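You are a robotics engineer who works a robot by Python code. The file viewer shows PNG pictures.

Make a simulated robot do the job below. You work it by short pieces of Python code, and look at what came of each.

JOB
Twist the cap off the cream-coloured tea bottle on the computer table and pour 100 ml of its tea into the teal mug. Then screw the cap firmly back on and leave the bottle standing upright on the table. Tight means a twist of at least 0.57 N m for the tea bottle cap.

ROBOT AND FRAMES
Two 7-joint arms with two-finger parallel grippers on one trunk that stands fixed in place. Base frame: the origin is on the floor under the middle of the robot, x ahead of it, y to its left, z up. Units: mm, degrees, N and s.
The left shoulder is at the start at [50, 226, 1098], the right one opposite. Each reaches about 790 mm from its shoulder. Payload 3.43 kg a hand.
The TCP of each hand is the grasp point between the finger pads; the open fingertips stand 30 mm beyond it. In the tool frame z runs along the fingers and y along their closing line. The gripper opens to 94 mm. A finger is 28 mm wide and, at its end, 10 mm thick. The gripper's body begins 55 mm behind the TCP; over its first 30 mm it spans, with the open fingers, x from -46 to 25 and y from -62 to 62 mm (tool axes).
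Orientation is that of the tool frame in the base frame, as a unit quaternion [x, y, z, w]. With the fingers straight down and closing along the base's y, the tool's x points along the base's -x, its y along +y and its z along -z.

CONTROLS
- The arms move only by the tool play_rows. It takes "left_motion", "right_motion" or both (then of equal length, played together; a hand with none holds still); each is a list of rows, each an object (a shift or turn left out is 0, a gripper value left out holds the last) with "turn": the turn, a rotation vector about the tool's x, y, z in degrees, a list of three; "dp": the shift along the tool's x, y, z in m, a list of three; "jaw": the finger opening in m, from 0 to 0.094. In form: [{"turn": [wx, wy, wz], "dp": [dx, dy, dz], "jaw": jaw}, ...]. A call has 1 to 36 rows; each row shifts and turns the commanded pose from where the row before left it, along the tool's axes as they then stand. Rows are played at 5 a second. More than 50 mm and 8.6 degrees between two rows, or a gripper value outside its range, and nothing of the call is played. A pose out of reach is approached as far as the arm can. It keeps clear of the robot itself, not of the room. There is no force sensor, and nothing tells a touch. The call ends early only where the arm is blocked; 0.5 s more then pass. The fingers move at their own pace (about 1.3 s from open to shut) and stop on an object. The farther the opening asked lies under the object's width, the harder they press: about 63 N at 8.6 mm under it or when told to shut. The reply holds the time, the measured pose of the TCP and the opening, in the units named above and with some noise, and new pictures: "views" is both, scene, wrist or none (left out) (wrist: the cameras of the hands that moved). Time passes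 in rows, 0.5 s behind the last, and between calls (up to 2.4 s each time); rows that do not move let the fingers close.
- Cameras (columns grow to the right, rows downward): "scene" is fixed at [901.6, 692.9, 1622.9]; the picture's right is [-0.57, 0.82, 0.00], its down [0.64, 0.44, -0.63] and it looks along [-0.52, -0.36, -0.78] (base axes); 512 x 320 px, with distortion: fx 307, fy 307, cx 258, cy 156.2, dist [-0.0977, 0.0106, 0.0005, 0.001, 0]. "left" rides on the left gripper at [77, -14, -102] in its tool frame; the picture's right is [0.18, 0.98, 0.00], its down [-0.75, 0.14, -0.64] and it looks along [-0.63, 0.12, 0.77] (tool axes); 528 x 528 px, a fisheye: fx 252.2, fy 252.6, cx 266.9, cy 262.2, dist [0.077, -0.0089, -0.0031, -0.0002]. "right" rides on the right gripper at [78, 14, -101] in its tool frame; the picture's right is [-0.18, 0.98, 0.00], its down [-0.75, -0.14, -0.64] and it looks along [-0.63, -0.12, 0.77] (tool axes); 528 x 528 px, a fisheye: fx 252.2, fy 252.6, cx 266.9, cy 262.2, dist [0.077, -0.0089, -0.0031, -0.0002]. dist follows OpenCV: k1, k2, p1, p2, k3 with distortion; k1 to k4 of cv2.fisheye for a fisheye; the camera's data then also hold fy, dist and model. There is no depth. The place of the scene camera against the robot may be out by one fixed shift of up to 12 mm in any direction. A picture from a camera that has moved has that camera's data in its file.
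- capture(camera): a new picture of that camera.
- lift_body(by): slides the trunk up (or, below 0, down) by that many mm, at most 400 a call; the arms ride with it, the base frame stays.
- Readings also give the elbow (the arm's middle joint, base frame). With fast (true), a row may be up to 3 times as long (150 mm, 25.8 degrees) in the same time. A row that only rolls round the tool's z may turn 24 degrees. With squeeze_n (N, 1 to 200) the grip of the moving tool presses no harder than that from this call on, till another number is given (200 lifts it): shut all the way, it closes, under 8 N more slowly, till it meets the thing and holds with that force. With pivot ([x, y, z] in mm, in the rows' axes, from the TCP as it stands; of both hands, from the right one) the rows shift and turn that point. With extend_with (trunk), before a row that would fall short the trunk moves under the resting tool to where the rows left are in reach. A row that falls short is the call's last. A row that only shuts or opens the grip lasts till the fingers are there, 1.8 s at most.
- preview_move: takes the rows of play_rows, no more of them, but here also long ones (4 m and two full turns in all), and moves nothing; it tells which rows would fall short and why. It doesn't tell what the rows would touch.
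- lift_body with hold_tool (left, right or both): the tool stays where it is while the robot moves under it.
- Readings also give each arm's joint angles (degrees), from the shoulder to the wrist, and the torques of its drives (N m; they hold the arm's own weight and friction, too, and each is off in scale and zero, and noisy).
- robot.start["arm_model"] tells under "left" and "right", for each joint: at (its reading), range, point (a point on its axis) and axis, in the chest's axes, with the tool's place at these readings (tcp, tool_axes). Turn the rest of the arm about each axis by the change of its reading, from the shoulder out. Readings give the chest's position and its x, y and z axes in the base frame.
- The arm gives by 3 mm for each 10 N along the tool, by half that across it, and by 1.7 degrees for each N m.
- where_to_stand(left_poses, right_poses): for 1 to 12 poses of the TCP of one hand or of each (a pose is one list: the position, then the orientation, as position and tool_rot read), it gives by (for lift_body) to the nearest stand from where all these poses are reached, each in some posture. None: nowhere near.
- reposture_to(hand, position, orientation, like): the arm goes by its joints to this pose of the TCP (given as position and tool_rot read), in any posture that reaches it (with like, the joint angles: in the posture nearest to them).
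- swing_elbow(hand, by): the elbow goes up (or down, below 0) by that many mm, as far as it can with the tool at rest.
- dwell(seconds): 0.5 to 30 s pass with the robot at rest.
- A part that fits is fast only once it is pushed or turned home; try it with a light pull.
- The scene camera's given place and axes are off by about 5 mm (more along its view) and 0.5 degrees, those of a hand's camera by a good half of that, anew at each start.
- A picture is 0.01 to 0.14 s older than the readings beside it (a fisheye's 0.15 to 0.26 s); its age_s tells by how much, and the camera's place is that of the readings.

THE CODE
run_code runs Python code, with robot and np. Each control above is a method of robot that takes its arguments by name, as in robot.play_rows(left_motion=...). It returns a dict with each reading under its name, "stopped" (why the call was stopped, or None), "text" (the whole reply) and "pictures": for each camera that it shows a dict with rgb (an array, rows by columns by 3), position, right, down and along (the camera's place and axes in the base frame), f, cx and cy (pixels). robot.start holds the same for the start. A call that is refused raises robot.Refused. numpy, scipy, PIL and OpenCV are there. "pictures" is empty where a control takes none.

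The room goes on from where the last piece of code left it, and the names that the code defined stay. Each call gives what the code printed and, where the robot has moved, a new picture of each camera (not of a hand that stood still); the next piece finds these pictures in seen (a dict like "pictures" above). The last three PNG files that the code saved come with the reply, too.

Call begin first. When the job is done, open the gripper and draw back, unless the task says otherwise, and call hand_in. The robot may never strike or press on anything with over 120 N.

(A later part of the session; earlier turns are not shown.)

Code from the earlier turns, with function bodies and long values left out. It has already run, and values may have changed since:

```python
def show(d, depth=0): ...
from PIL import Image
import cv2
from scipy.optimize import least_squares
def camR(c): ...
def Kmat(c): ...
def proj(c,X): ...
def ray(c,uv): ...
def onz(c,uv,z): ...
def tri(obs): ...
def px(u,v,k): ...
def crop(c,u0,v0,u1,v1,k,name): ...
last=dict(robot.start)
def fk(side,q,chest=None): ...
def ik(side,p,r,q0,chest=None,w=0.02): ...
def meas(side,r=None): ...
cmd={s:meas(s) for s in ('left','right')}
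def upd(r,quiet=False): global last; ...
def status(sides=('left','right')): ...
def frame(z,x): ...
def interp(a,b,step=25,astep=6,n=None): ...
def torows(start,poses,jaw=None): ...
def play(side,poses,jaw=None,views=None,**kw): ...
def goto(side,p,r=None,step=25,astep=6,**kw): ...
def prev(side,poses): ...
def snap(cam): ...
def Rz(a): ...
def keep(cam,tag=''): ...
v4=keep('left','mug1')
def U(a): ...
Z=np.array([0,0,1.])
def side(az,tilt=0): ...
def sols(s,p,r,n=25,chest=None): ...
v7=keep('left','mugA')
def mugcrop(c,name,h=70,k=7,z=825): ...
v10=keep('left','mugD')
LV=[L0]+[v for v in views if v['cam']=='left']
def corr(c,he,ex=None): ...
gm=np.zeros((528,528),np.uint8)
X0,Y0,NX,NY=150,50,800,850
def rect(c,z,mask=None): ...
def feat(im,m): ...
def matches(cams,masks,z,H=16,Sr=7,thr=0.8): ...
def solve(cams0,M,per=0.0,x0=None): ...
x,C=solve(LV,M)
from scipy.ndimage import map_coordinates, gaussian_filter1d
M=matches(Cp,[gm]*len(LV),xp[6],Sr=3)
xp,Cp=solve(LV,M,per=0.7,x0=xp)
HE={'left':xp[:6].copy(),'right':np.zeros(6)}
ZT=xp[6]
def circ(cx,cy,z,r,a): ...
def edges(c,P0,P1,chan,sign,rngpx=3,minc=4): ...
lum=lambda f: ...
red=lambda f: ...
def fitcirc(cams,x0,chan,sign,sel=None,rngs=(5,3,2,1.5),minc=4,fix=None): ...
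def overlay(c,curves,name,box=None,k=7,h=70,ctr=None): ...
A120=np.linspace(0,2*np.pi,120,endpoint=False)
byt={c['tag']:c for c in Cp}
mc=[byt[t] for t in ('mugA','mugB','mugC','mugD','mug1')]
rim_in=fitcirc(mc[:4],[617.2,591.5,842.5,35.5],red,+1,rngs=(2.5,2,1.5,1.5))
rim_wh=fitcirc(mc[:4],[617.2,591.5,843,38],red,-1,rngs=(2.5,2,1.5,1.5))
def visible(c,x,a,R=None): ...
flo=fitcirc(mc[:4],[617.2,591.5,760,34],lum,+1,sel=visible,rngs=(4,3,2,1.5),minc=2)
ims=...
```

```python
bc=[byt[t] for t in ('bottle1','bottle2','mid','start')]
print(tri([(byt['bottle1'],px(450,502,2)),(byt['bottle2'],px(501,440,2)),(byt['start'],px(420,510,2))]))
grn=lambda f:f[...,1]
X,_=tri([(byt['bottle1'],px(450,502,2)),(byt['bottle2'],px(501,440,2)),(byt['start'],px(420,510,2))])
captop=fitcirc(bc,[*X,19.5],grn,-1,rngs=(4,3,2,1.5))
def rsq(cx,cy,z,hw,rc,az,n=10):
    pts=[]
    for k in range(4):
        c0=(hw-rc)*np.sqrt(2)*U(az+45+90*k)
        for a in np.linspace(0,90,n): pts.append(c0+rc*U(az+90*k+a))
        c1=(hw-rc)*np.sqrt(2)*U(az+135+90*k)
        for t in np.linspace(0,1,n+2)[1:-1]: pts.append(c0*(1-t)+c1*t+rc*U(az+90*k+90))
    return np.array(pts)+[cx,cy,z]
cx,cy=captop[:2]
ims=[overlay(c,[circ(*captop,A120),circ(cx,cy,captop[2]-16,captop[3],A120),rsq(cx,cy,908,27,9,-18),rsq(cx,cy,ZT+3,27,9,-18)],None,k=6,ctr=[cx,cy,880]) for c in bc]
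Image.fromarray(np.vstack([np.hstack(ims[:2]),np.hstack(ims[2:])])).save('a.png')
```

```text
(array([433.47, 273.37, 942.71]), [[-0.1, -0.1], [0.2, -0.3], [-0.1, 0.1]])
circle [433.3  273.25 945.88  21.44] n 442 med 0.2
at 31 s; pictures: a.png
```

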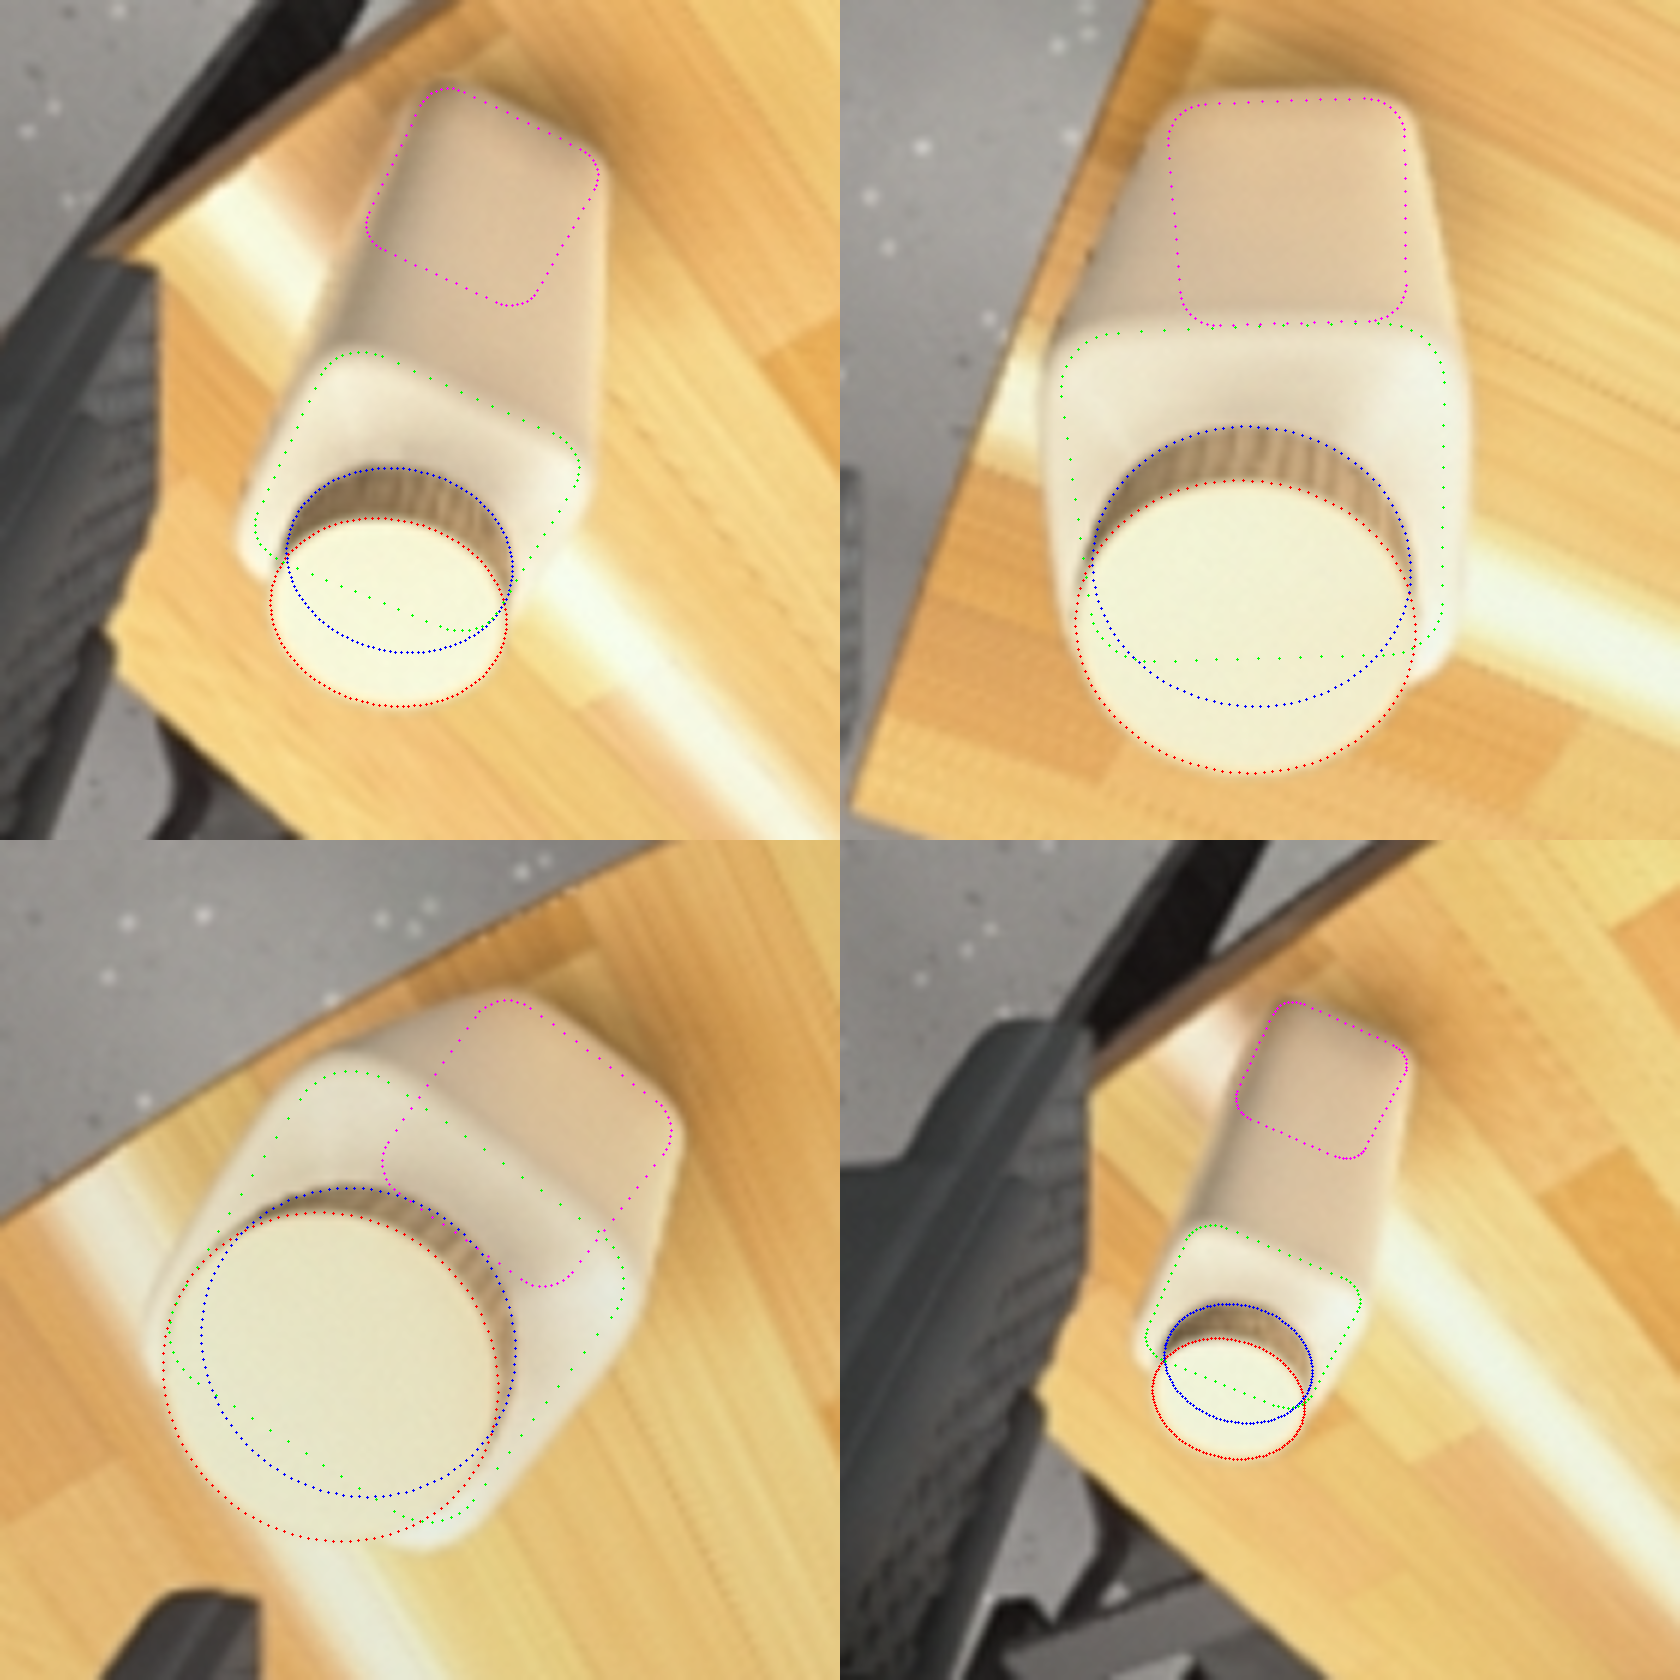

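```python
MUG=np.array([617,590.7,0.]); BOT=np.array([433.3,273.3,0])
goto('left',MUG-110*U(55)+Z*895,side(55,75),step=15)
ps=interp(cmd['left'],(MUG-105*U(55)+Z*885,side(55,95)),15,4); prev('left',ps); play('left',ps); status(['left'])
v11=keep('left','mugE')
goto('left',MUG-130*U(55)+Z*910,side(50,45))
goto('left',[490,440,900],side(30,10)); status(['left'])
```

```text
every row is in reach
left p [557.2 504.7 885.6] err [0.43 0.01 0.6 ] [-0.05  0.14  0.08] gap 93.9 
   q [83.1, 39.5, -67.7, 22.0, -105.7, 95.9, 36.3] tq [15.37, 0.98, 2.23, 1.23, -0.08, 0.12, 0.02] elb [298.2, 403.9, 1072.3]
t 34.4 chest [0.7, 0.2, 1094.0]
left p [513.9 464.1 905. ] err [23.9 24.1  5. ] [-11.    12.72   9.41] gap 93.9 
   q [97.4, 72.4, -120.4, 110.4, -165.1, 69.4, 107.8] tq [8.87, -1.51, 6.24, -0.44, -0.77, 0.34, -0.01] elb [159.0, 508.2, 1106.8]
t 38.6 chest [-0.5, 1.1, 1101.4]
at 39 s; pictures: scene, left
```

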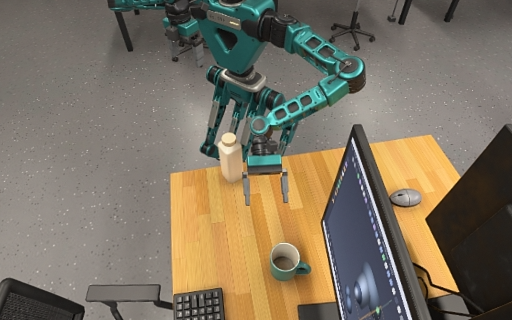

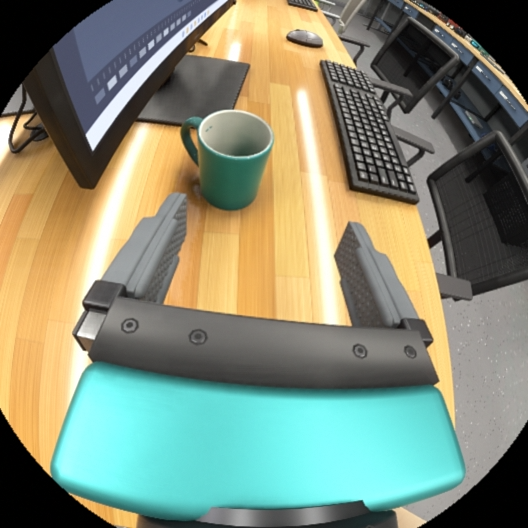

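```python
print(last['text']); print([k for k in last])
def sim(s,q,poses,chest=None,every=1):
    q=np.array(q,float)
    for i,(p,r) in enumerate(poses):
        q,e=ik(s,p,r,q,chest,w=0.05)
        if i%every==0 or i==len(poses)-1: print(i,np.round(q),'e',round(e,1),'elb',np.round(fk(s,q,chest)[2][3]))
    return q
q=np.array(last['left_joint angles']); qa=q+[0,0,0,0,180,-2*q[5],-180]
path=interp(meas('left'),(np.array([490,440,900.]),side(30,10)))
path+=interp(path[-1],(np.array([340,304,846.]),side(-18)))
path+=interp(path[-1],(np.array([433,273,846.]),side(-18)))
path+=interp(path[-1],(np.array([400,60,900.]),side(-45)))
sim('left',qa,path,every=2)
```

```text
t: 38.6
left_position: [513.9, 464.1, 905.0]
left_tool_rot: [0.798, 0.297, 0.498, -0.166]
left_finger_gap: 93.9
left_joint angles: [97.4, 72.4, -120.4, 110.4, -165.1, 69.4, 107.8]
left_joint torques: [8.87, -1.51, 6.24, -0.44, -0.77, 0.34, -0.01]
left_elbow: [159.0, 508.2, 1106.8]
left hand out of reach, approached as far as the arm can: row 4 (row 4: joint 5 at its end (1 is at the shoulder); short by 4.0 mm and 2.0 degrees)
right_position: [342.7, 51.4, 1115.5]
right_tool_rot: [0.0, 1.0, 0.0, 0.0]
right_finger_gap: 93.9
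right_joint angles: [112.0, 4.6, -75.4, 90.0, -67.3, 105.2, -88.7]
right_joint torques: [10.05, 2.08, 5.89, -2.31, 0.02, -0.2, 0.08]
right_elbow: [330.7, -230.4, 1222.0]
left joints allow a turn about the tool's z of: [290.0, -60.0]
trunk travel left (down, up): [-125.0, 142.0]
chest position: [-0.5, 1.1, 1101.4]
chest axes: [[1.0, 0.0, 0.0001], [0.0, 1.0, 0.0001], [-0.0001, -0.0001, 1.0]]
['stopped', 'text', 't', 'left_position', 'left_tool_rot', 'left_finger_gap', 'left_joint angles', 'left_joint torques', 'left_elbow', 'right_position', 'right_tool_rot', 'right_finger_gap', 'right_joint angles', 'right_joint torques', 'right_elbow', 'trunk travel left (down, up)', 'chest position', 'chest axes', 'pictures', 'arm_model', "left joints allow a turn about the tool's z of", 'taken', 'left hand out of reach, approached as far as the arm can']
0 [  96.   73. -122.  113.    7.  -70.  -69.] e 0.0 elb [ 153.  513. 1101.]
2 [  92.   75. -124.  116.   -8.  -72.  -63.] e 0.0 elb [ 147.  515. 1094.]
4 [  89.   78. -127.  120.  -23.  -72.  -58.] e 0.0 elb [ 130.  520. 1088.]
6 [  85.   82. -131.  125.  -39.  -68.  -53.] e 0.0 elb [ 104.  526. 1084.]
8 [  81.   85. -135.  127.  -57.  -64.  -47.] e 0.0 elb [  85.  528. 1082.]
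10 [  78.   87. -139.  127.  -74.  -63.  -40.] e 0.0 elb [  77.  529. 1080.]
12 [  74.   85. -143.  125.  -89.  -65.  -34.] e 0.0 elb [  80.  529. 1076.]
14 [  76.   78. -139.  122.  -80.  -63.  -36.] e 0.0 elb [ 121.  521. 1068.]
16 [  78.   70. -135.  118.  -72.  -62.  -37.] e 0.0 elb [ 159.  508. 1063.]
18 [  79.   67. -135.  122.  -72.  -60.  -41.] e 0.0 elb [ 175.  501. 1062.]
20 [  79.   63. -134.  125.  -70.  -59.  -44.] e 0.0 elb [ 195.  491. 1060.]
22 [  80.   58. -133.  127.  -67.  -57.  -48.] e 0.0 elb [ 220.  476. 1059.]
24 [  81.   51. -131.  128.  -64.  -55.  -50.] e 0.0 elb [ 246.  455. 1058.]
25 [  82.   48. -130.  128.  -62.  -54.  -52.] e 0.0 elb [ 260.  443. 1059.]
at 39 s; pictures: none, as the robot has not moved
```

```python
print(last['taken'])
def short(out): return bool(out.get('stopped')) or 'out of reach' in out['text'] or 'short by' in out['text']
def play(side_,poses,jaw=None,views=None,**kw):
    out=None
    for i in range(0,len(poses),36):
        ch=poses[i:i+36]
        a={side_+'_motion':torows(cmd[side_],ch,jaw)}; a.update(kw)
        if views and i+36>=len(poses): a['views']=views
        out=upd(robot.play_rows(**a))
        if short(out):
            cmd[side_]=meas(side_); print(out['text']); raise RuntimeError('fell short')
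        cmd[side_]=ch[-1]
    return out
cmd['left']=meas('left')
ps=interp(cmd['left'],(np.array([520,440,1060.]),side(25,30)))
prev('left',ps)
sim('left',last['left_joint angles'],ps,every=2)
```

```text
every row is in reach
0 [ 112.   72. -133.  112. -161.   67.  107.] e 0.2 elb [ 155.  511. 1130.]
2 [ 119.   75. -131.  115. -154.   66.   95.] e 0.0 elb [ 136.  517. 1134.]
4 [ 125.   77. -128.  116. -146.   65.   83.] e 0.0 elb [ 123.  520. 1139.]
6 [ 131.   78. -125.  115. -136.   65.   72.] e 0.0 elb [ 117.  520. 1145.]
at 39 s; pictures: scene
```

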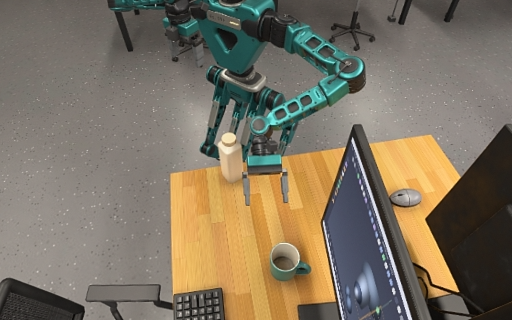

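```python
print(repr(last['taken']))
goto('left',[500,400,1070],side(10,25)); status(['left'])
q=np.array(last['left_joint angles']); qa=q+[0,0,0,0,180,-2*q[5],-180]
# joint-space path check
for t in np.linspace(0,1,7): print(np.round(fk('left',q*(1-t)+qa*t)[0]))
```

```text
''
left p [ 501.7  398.2 1070.7] err [ 1.7 -1.8  0.7] [-0.06  0.17 -0.1 ] gap 93.9 
   q [120.0, 86.4, -111.2, 123.3, -137.1, 55.5, 61.9] tq [7.25, -4.98, 6.72, -1.03, -0.62, -0.6, -0.01] elb [85.4, 526.7, 1119.9]
t 40.7 chest [-1.0, 0.4, 1104.0]
[ 500.  399. 1070.]
[ 488.  307. 1063.]
[ 475.  251. 1111.]
[ 482.  255. 1172.]
[ 505.  307. 1195.]
[ 521.  368. 1155.]
[ 500.  399. 1070.]
at 41 s; pictures: scene, left
```

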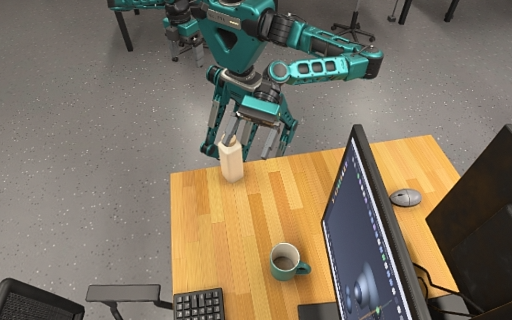

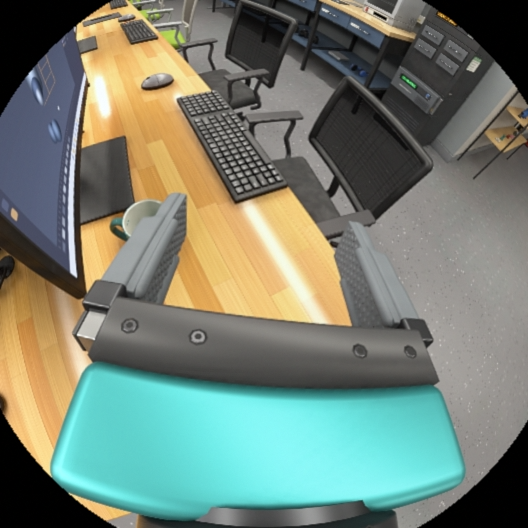

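```python
goto('left',[500,400,1100],side(10,25))
q=np.array(last['left_joint angles']); qa=q+[0,0,0,0,180,-2*q[5],-180]
pt,rt=cmd['left']
try:
    r=upd(robot.reposture_to(hand='left',position=pt.tolist(),orientation=rt.as_quat().tolist(),like=qa.tolist()))
except robot.Refused as ex: print('refused',ex)
status()
```

```text
left p [ 499.8  400.6 1099.7] err [-0.2  0.6 -0.3] [-0.01  0.01  0.06] gap 93.9 
   q [132.2, 84.9, -116.0, 121.4, 50.8, -58.7, -123.2] tq [7.42, -6.44, 6.4, -1.5, -0.61, 0.49, 0.02] elb [87.9, 526.3, 1112.0]
right p [ 342.9   51.5 1115.5] err [0.1 0.  0. ] [0. 0. 0.] gap 93.9 
   q [112.9, 4.3, -74.8, 88.7, -66.6, 106.2, -89.1] tq [10.47, 1.51, 5.39, -2.93, 0.03, -0.14, 0.09] elb [332.4, -232.3, 1216.5]
t 46.1 chest [-0.0, -0.4, 1092.6]
at 46 s; pictures: scene, left
```

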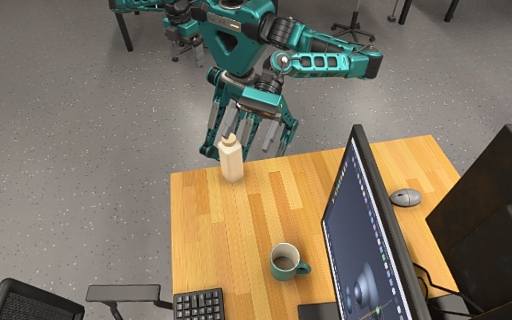

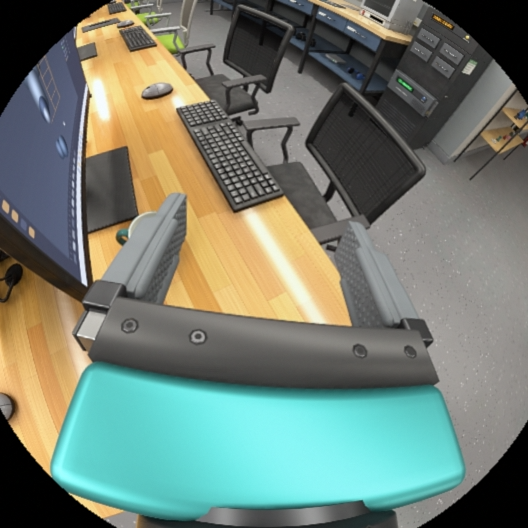

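```python
upd(robot.swing_elbow(hand='left',by=-130)); status(['left'])
ps=interp(cmd['left'],(np.array([470,430,920.]),side(5,5)))
ps+=interp(ps[-1],(np.array([350,390,880.]),side(-10,0)))
ps+=interp(ps[-1],(BOT-115*U(-18)+Z*846,side(-18,0)))
prev('left',ps); play('left',ps); status(['left'])
v12=keep('left','pre')
c=corr(v12,HE['left']); cx,cy=BOT[:2]
overlay(c,[circ(*captop,A120),circ(cx,cy,captop[2]-16.5,captop[3],A120),rsq(cx,cy,910,29.5,9,-18),rsq(cx,cy,ZT+3,29.5,9,-18)],'a.png',box=(130,0,400,330),k=4);
```

```text
left p [ 499.5  400.8 1099.4] err [-0.5  0.8 -0.6] [-0.01  0.01  0.06] gap 93.9 
   q [34.4, 62.6, -1.9, 121.4, 42.7, -80.4, -144.7] tq [8.66, 7.66, 4.81, 0.6, -0.63, 0.74, 0.08] elb [146.5, 495.3, 986.4]
t 49.3 chest [-0.5, 0.1, 1091.9]
every row is in reach
left p [323.  307.1 846.7] err [-0.93 -1.74  0.7 ] [-0.06 -0.4   0.1 ] gap 93.9 
   q [-53.5, 34.5, 16.3, 128.0, 3.5, 15.8, -150.1] tq [-2.27, 3.74, 3.11, 4.55, 0.02, 1.05, 0.01] elb [-136.5, 404.3, 931.5]
t 53.2 chest [0.7, 0.0, 1093.7]
at 54 s; pictures: scene, left, a.png
```

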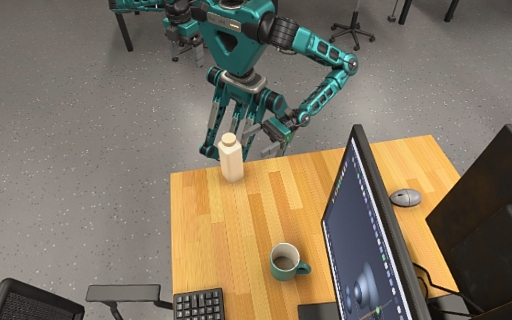

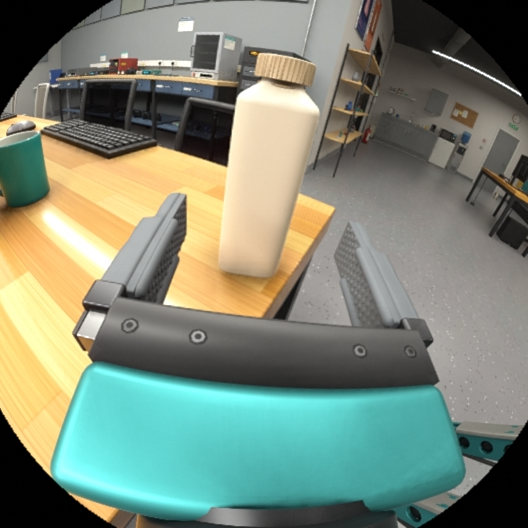

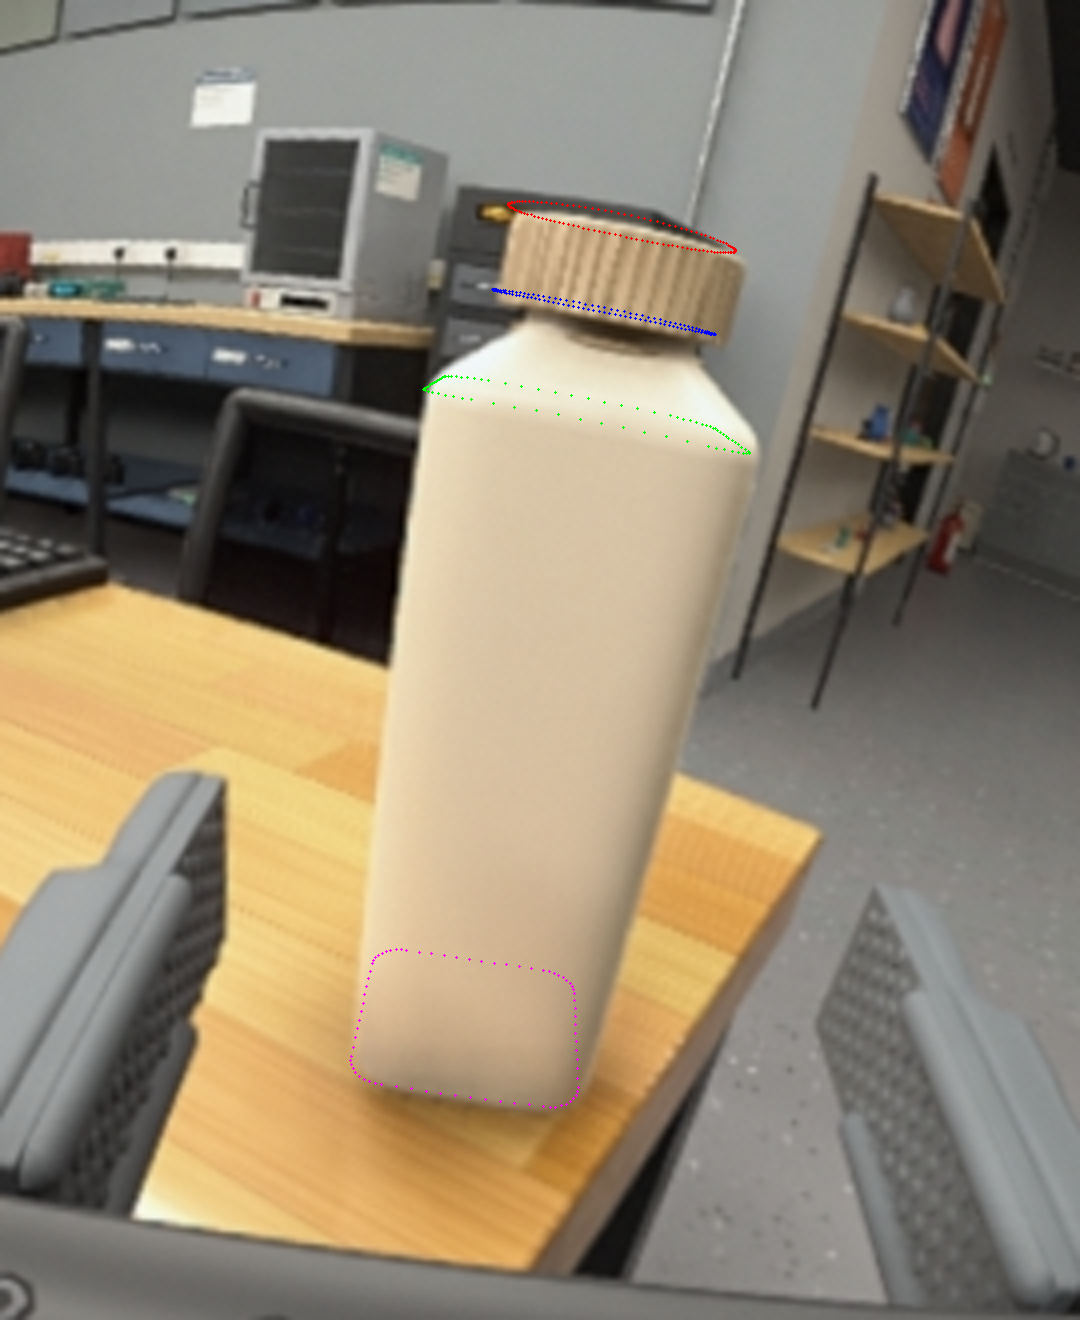

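```python
upd(robot.swing_elbow(hand='left',by=90)); status(['left']); print(last['text'])
a=sols('left',cmd['left'][0],cmd['left'][1],n=40)
```

```text
left p [322.9 307.2 846.4] err [-1.03 -1.64  0.4 ] [-0.11 -0.15 -0.15] gap 93.9 
   q [-55.4, 39.7, 14.8, 128.0, 23.7, 17.2, -168.4] tq [-1.98, 3.52, 3.7, 4.49, 0.07, 0.97, 0.0] elb [-126.8, 424.3, 944.4]
t 54.7 chest [0.7, 0.0, 1093.3]
t: 54.7
left_position: [322.9, 307.2, 846.4]
left_tool_rot: [0.697, -0.111, 0.699, 0.112]
left_finger_gap: 93.9
left_joint angles: [-55.4, 39.7, 14.8, 128.0, 23.7, 17.2, -168.4]
left_joint torques: [-1.98, 3.52, 3.7, 4.49, 0.07, 0.97, 0.0]
left_elbow: [-126.8, 424.3, 944.4]
left hand out of reach, approached as far as the arm can: row 1
right_position: [343.0, 51.5, 1115.2]
right_tool_rot: [0.0, 1.0, 0.0, 0.0]
right_finger_gap: 93.9
right_joint angles: [112.8, 4.3, -74.7, 88.7, -66.7, 106.2, -89.1]
right_joint torques: [10.87, 1.46, 6.19, -2.57, 0.1, -0.05, 0.1]
right_elbow: [329.7, -227.5, 1215.3]
trunk travel left (down, up): [-120.0, 147.0]
chest position: [0.7, 0.0, 1093.3]
chest axes: [[1.0, 0.0, -0.0002], [0.0, 1.0, -0.0001], [0.0002, 0.0001, 1.0]]
[-20. -20.  50. 128.  90. -70. 100.] elb [-37. 136. 816.]
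[-20. -20.  50. 128.  90. -70. 100.] elb [-37. 136. 816.]
[-20. -20.  50. 128.  90. -70. 100.] elb [-37. 136. 816.]
[-20. -20.  50. 128.  90. -70. 100.] elb [-37. 136. 816.]
[-20. -20.  50. 128.  90. -70. 100.] elb [-37. 136. 816.]
[-20. -20.  50. 128.  90. -70. 100.] elb [-37. 136. 816.]
[-32.  -7.  37. 128.  99. -52.  99.] elb [-99. 200. 829.]
[-33.  -7.  37. 128. -81.  52. -81.] elb [-100.  201.  830.]
[-37.  -1.  33. 128. -76.  44. -83.] elb [-119.  233.  840.]
[-38.   0.  32. 128. -75.  43. -84.] elb [-121.  238.  842.]
[-42.   8.  28. 128. -68.  35. -88.] elb [-136.  275.  858.]
[-44.  12.  26. 128. -62.  30. -92.] elb [-142.  298.  869.]
[-45.  13.  25. 128. -61.  29. -93.] elb [-143.  303.  872.]
[-47.  17.  23. 128. 126. -25.  81.] elb [-146.  323.  882.]
[-47.  19.  23. 128. 130. -24.  79.] elb [-146.  332.  887.]
[ -52.   30.   18.  128.  -15.   17. -132.] elb [-142.  384.  919.]
[ -55.   40.   15.  128.   24.   17. -168.] elb [-128.  424.  947.]
[ -56.   40.   15.  128.   25.   17. -169.] elb [-127.  426.  948.]
[  75.   91. -144.  128.  -93.  -63.  -33.] elb [  54.  530. 1076.]
[  75.   91. -144.  128.  -93.  -63.  -33.] elb [  54.  530. 1076.]
[  69.   91. -138.  128.  -93.  -63.  -33.] elb [  55.  530. 1076.]
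[  56.   90. -125.  128.  -93.  -63.  -33.] elb [  56.  530. 1076.]
[  52.   90. -122.  128.   87.   63.  147.] elb [  56.  530. 1076.]
[  47.   90. -116.  128.   87.   63.  147.] elb [  56.  530. 1076.]
[ 20.  90. -89. 128. -93. -63. -33.] elb [  57.  530. 1077.]
[  2.  90. -71. 128. -93. -63. -33.] elb [  58.  530. 1077.]
[-11.  90. -59. 128. -93. -63. -33.] elb [  58.  530. 1077.]
[-12.  90. -58. 128. -93. -63. -33.] elb [  58.  530. 1077.]
[167.  90. 123. 128. -93. -63. -33.] elb [  58.  530. 1077.]
[164.  90. 127. 128. -93. -63. -33.] elb [  58.  530. 1077.]
[146.  89. 144. 128.  87.  64. 147.] elb [  60.  530. 1077.]
[146.  89. 144. 128. -93. -64. -33.] elb [  60.  530. 1078.]
[-63.  93.  -8. 128. -91. -66. -33.] elb [  72.  529. 1082.]
at 55 s; pictures: scene
```

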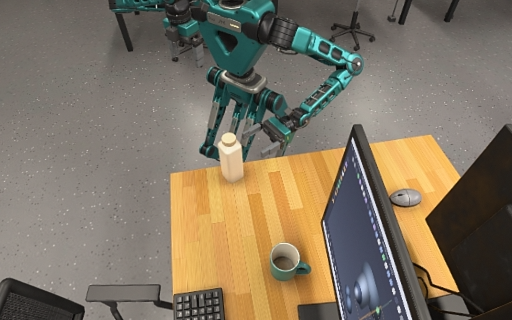

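```python
cmd['left']=meas('left')
tgt=BOT+Z*846+U(-108)*0.5
ps=interp(cmd['left'],(tgt-55*U(-18),side(-18)),step=15)
prev('left',ps); play('left',ps); status(['left'])
v13=keep('left','pre2')
goto('left',tgt,side(-18),step=10); status(['left'])
v14=keep('left','pre3')
c=corr(v14,HE['left']); cx,cy=BOT[:2]
overlay(c,[circ(*captop,A120),circ(cx,cy,captop[2]-16.5,captop[3],A120),rsq(cx,cy,910,29.5,9,-18),rsq(cx,cy,846,29.5,9,-18)],'a.png',box=(100,0,430,330),k=3);
```

```text
every row is in reach
left p [382.8 293.2 845.4] err [ 1.96  3.38 -0.6 ] [0.25 0.04 0.02] gap 93.9 
   q [-38.6, 39.3, 7.5, 124.2, 18.8, 7.0, -164.0] tq [0.13, 5.47, 3.89, 4.69, 0.01, 1.03, 0.06] elb [-79.8, 420.0, 898.6]
t 56.1 chest [0.6, -0.1, 1093.2]
left p [435.3 274.9 845.4] err [ 2.15  2.08 -0.6 ] [0.41 0.02 0.18] gap 93.9 
   q [-23.9, 37.8, -0.7, 119.0, 16.7, 0.5, -163.2] tq [2.28, 4.8, 3.67, 4.9, -0.12, 0.95, 0.0] elb [-29.9, 412.0, 865.2]
t 58.2 chest [0.6, -0.1, 1093.2]
at 59 s; pictures: scene, left, a.png
```

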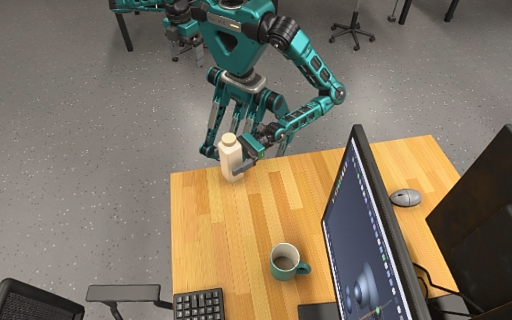

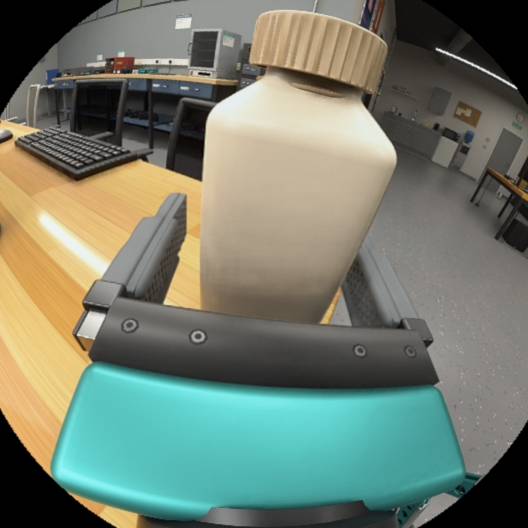

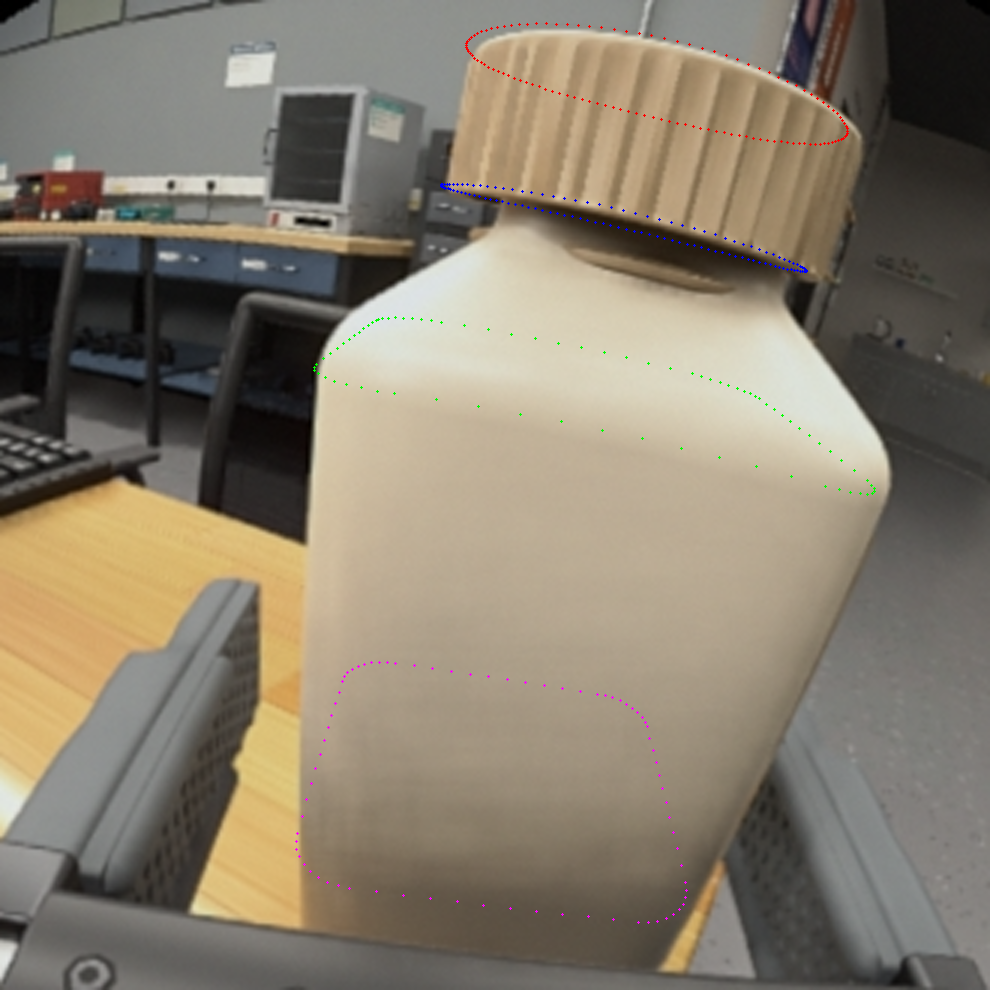

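```python
def resync(s):
    cmd[s]=meas(s)
def hold(s,n=1,**kw): return play(s,[cmd[s]]*n,**kw)
p,r=cmd['left']; cmd['left']=(p+[2.0,2.2,-0.3],r)
goto('left',tgt+U(-108)*0.5,side(-18),step=2); status(['left'])
hold('left',2,jaw=66,squeeze_n=20)
hold('left',1,jaw=0,squeeze_n=20); status(['left'])
hold('left',3,jaw=0,squeeze_n=50); status(['left'])
v15=keep('left','grasped')
```

```text
left p [433.  271.2 846.5] err [ 0.01 -1.15  0.5 ] [0.33 0.03 0.1 ] gap 93.9 
   q [-24.3, 37.3, -0.6, 119.7, 16.4, 0.1, -163.4] tq [3.28, 4.88, 3.61, 4.74, -0.08, 1.0, 0.01] elb [-32.4, 411.2, 863.5]
t 59.4 chest [0.6, -0.1, 1093.2]
left p [433.7 270.6 846.1] err [ 0.71 -1.75  0.1 ] [0.09 0.07 0.02] gap 66.2 
   q [-24.3, 37.3, -0.6, 119.5, 16.4, 0.2, -163.3] tq [2.74, 5.62, 3.62, 4.71, -0.02, 1.11, 0.01] elb [-29.2, 407.5, 864.5]
t 63.0 chest [0.6, -0.1, 1093.2]
left p [433.3 270.3 846.1] err [ 0.31 -2.05  0.1 ] [0.09 0.07 0.18] gap 66.1 
   q [-24.4, 37.2, -0.6, 119.6, 16.4, 0.2, -163.3] tq [2.75, 5.28, 3.57, 4.72, -0.04, 1.06, 0.04] elb [-32.2, 410.9, 864.6]
t 63.7 chest [0.6, -0.1, 1093.2]
at 64 s; pictures: scene, left
```

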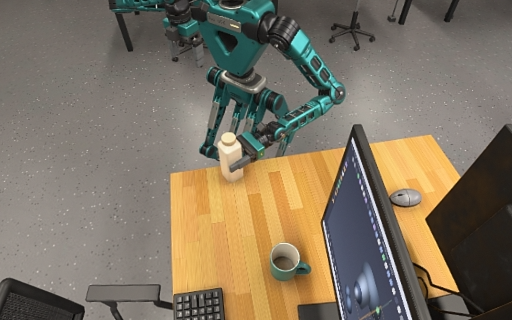

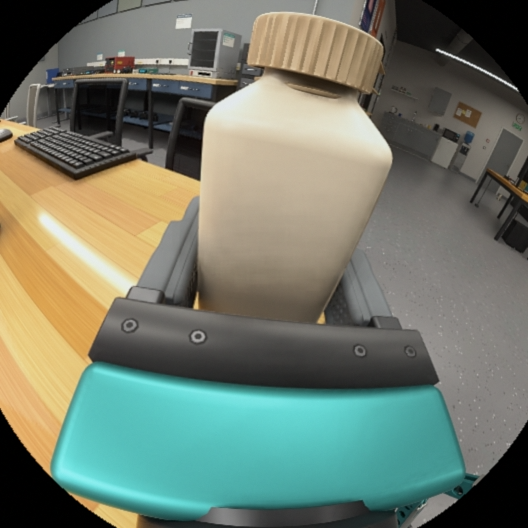

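```python
out=hold('left',4,jaw=0); print(out['text'])
c=corr(v15,HE['left']); p,r=v15['tcp']
def T(side_,pts,tcp=None):
    p,r=tcp or meas(side_); return r.apply(np.atleast_2d(np.array(pts,float)))+p
ln=lambda a,b,n=30: np.linspace(a,b,n)
overlay(c,[T('left',ln([14,33,-50],[14,33,30]),v15['tcp']),T('left',ln([14,-33,-50],[14,-33,30]),v15['tcp']),T('left',rsq(0,0,0,29.5,9,0)[:,[2,1,0]]+[14,0,0],v15['tcp']),T('left',rsq(0,0,0,29.5,9,0)[:,[2,1,0]]+[62,0,0],v15['tcp'])],'a.png',box=(100,60,430,350),k=4);
crop(snap('scene'),200,115,280,195,12,'b.png')
```

```text
t: 65.1
left_position: [433.3, 270.3, 846.1]
left_tool_rot: [0.699, -0.111, 0.698, 0.11]
left_finger_gap: 66.1
left_joint angles: [-24.4, 37.2, -0.6, 119.6, 16.4, 0.2, -163.3]
left_joint torques: [2.77, 5.24, 3.7, 4.78, -0.02, 1.07, 0.03]
left_elbow: [-32.2, 410.9, 864.6]
right_position: [342.9, 51.5, 1115.5]
right_tool_rot: [0.0, 1.0, 0.0, 0.0]
right_finger_gap: 93.9
right_joint angles: [112.8, 4.3, -74.7, 88.7, -66.7, 106.3, -89.1]
right_joint torques: [10.29, 1.94, 5.59, -2.39, -0.04, -0.17, 0.16]
right_elbow: [329.7, -227.5, 1215.3]
left joints allow a turn about the tool's z of: [190.0, -360.0]
trunk travel left (down, up): [-120.0, 147.0]
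chest position: [0.6, -0.1, 1093.2]
chest axes: [[1.0, 0.0, 0.0], [0.0, 1.0, 0.0], [0.0, 0.0, 1.0]]
at 65 s; pictures: scene, a.png, b.png
```

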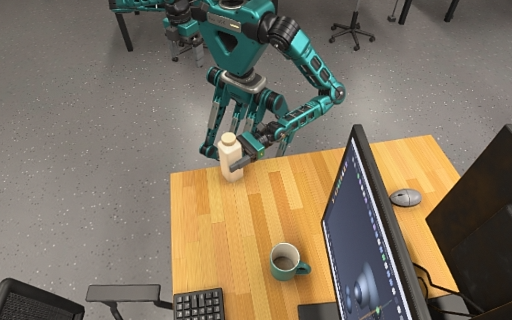

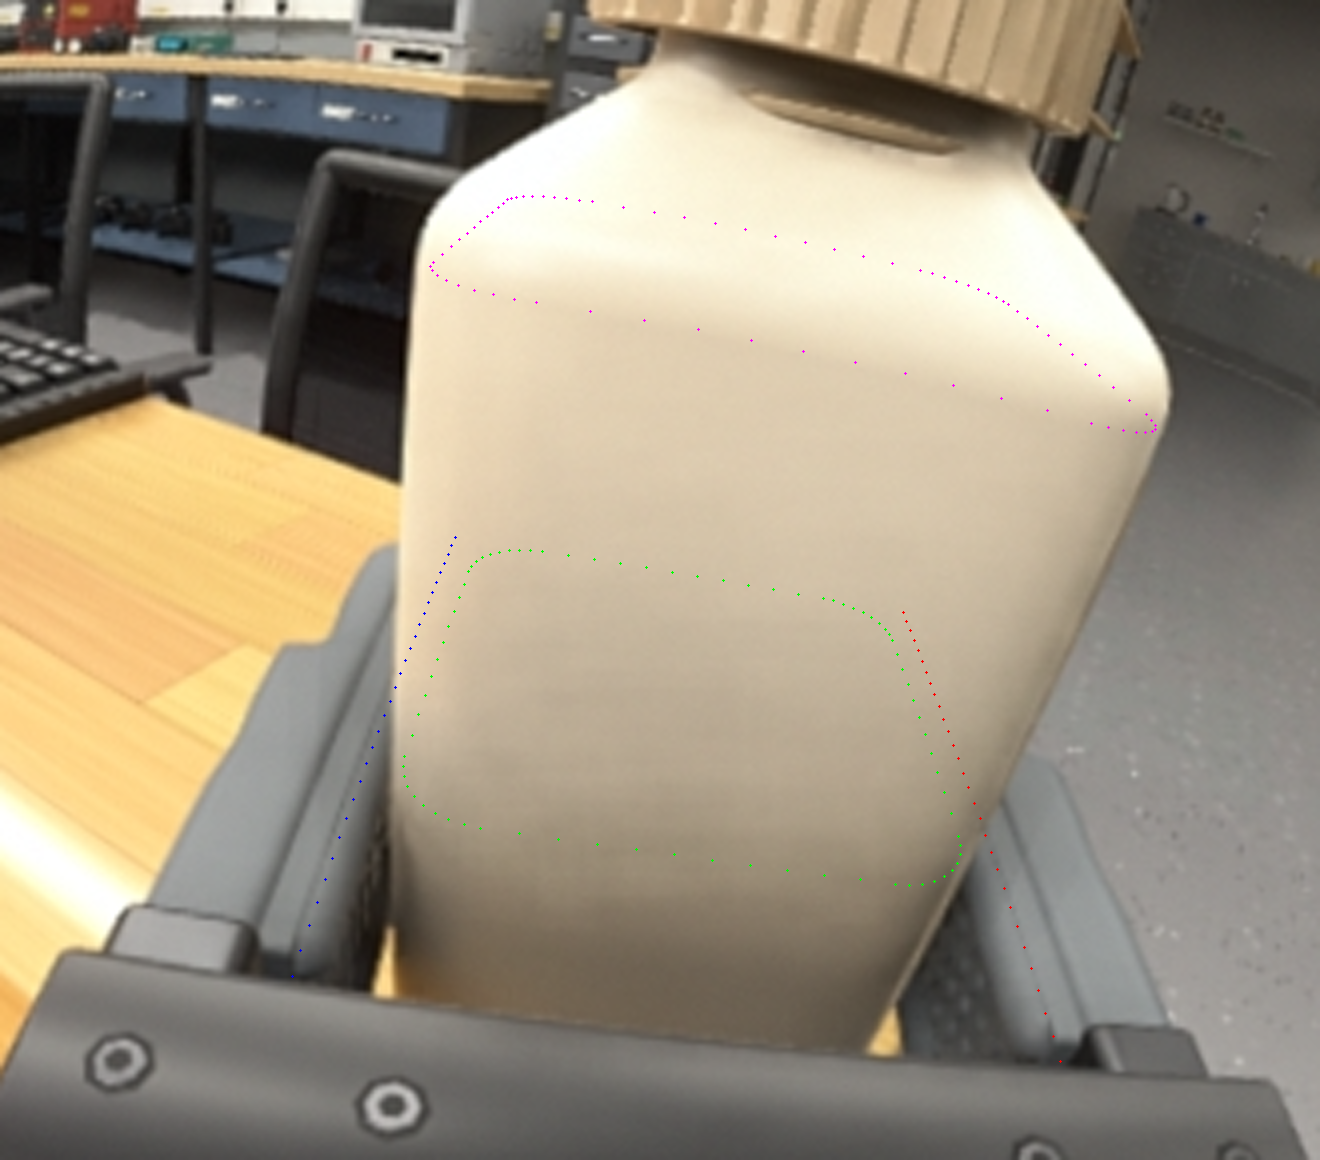

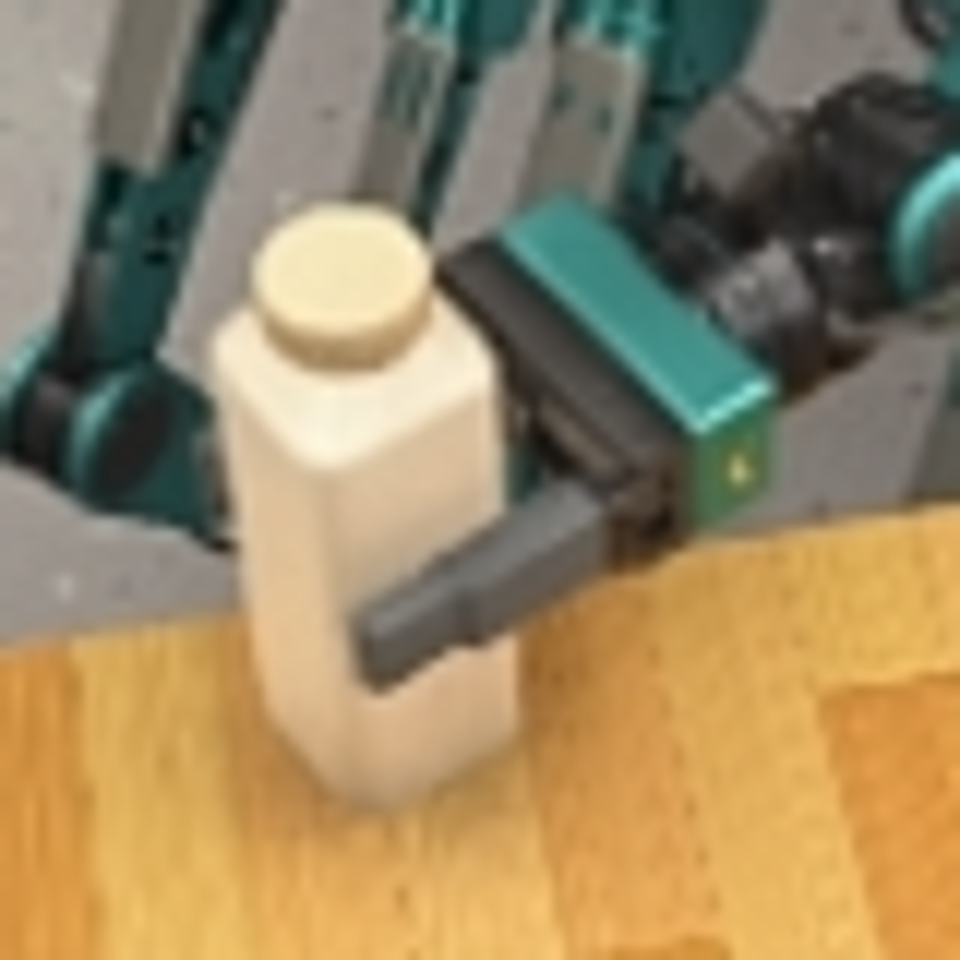

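```python
def tq(s,n=8):
    a=[]
    for i in range(n):
        r=upd(robot.capture(camera='scene')); a.append(last[s+'_joint torques'])
    return np.mean(a,0),np.std(a,0)
hold('left',3,jaw=0,squeeze_n=200); status(['left']); print(tq('left'))
GR=meas('left'); GRc=cmd['left']
v16=keep('left','grasped2')
goto('left',cmd['left'][0]+Z*15,step=4); status(['left']); print(tq('left'))
v17=keep('left','lifted')
Image.fromarray(np.hstack([v16['rgb'][:330,130:430],v17['rgb'][:330,130:430]])).resize((1500,825),Image.BICUBIC).save('a.png')
```

```text
left p [433.3 270.3 846.1] err [ 0.31 -2.05  0.1 ] [0.17 0.05 0.1 ] gap 66.1 
   q [-24.4, 37.3, -0.6, 119.6, 16.4, 0.2, -163.3] tq [2.76, 5.25, 3.75, 4.71, -0.03, 1.06, 0.03] elb [-32.2, 410.9, 864.6]
t 65.8 chest [0.6, -0.1, 1093.2]
(array([ 2.76,  5.25,  3.75,  4.71, -0.03,  1.06,  0.03]), array([0., 0., 0., 0., 0., 0., 0.]))
left p [432.8 273.7 860.4] err [-0.19  1.35 -0.6 ] [0.12 0.23 0.02] gap 66.1 
   q [-24.6, 38.2, 0.9, 122.0, 16.7, -2.1, -162.1] tq [4.96, 5.05, 4.62, 6.39, -0.13, 1.84, 0.05] elb [-29.6, 413.2, 865.0]
t 67.6 chest [0.9, 0.1, 1093.2]
(array([ 4.96,  5.05,  4.62,  6.39, -0.13,  1.84,  0.05]), array([0., 0., 0., 0., 0., 0., 0.]))
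at 68 s; pictures: scene, left, a.png
```

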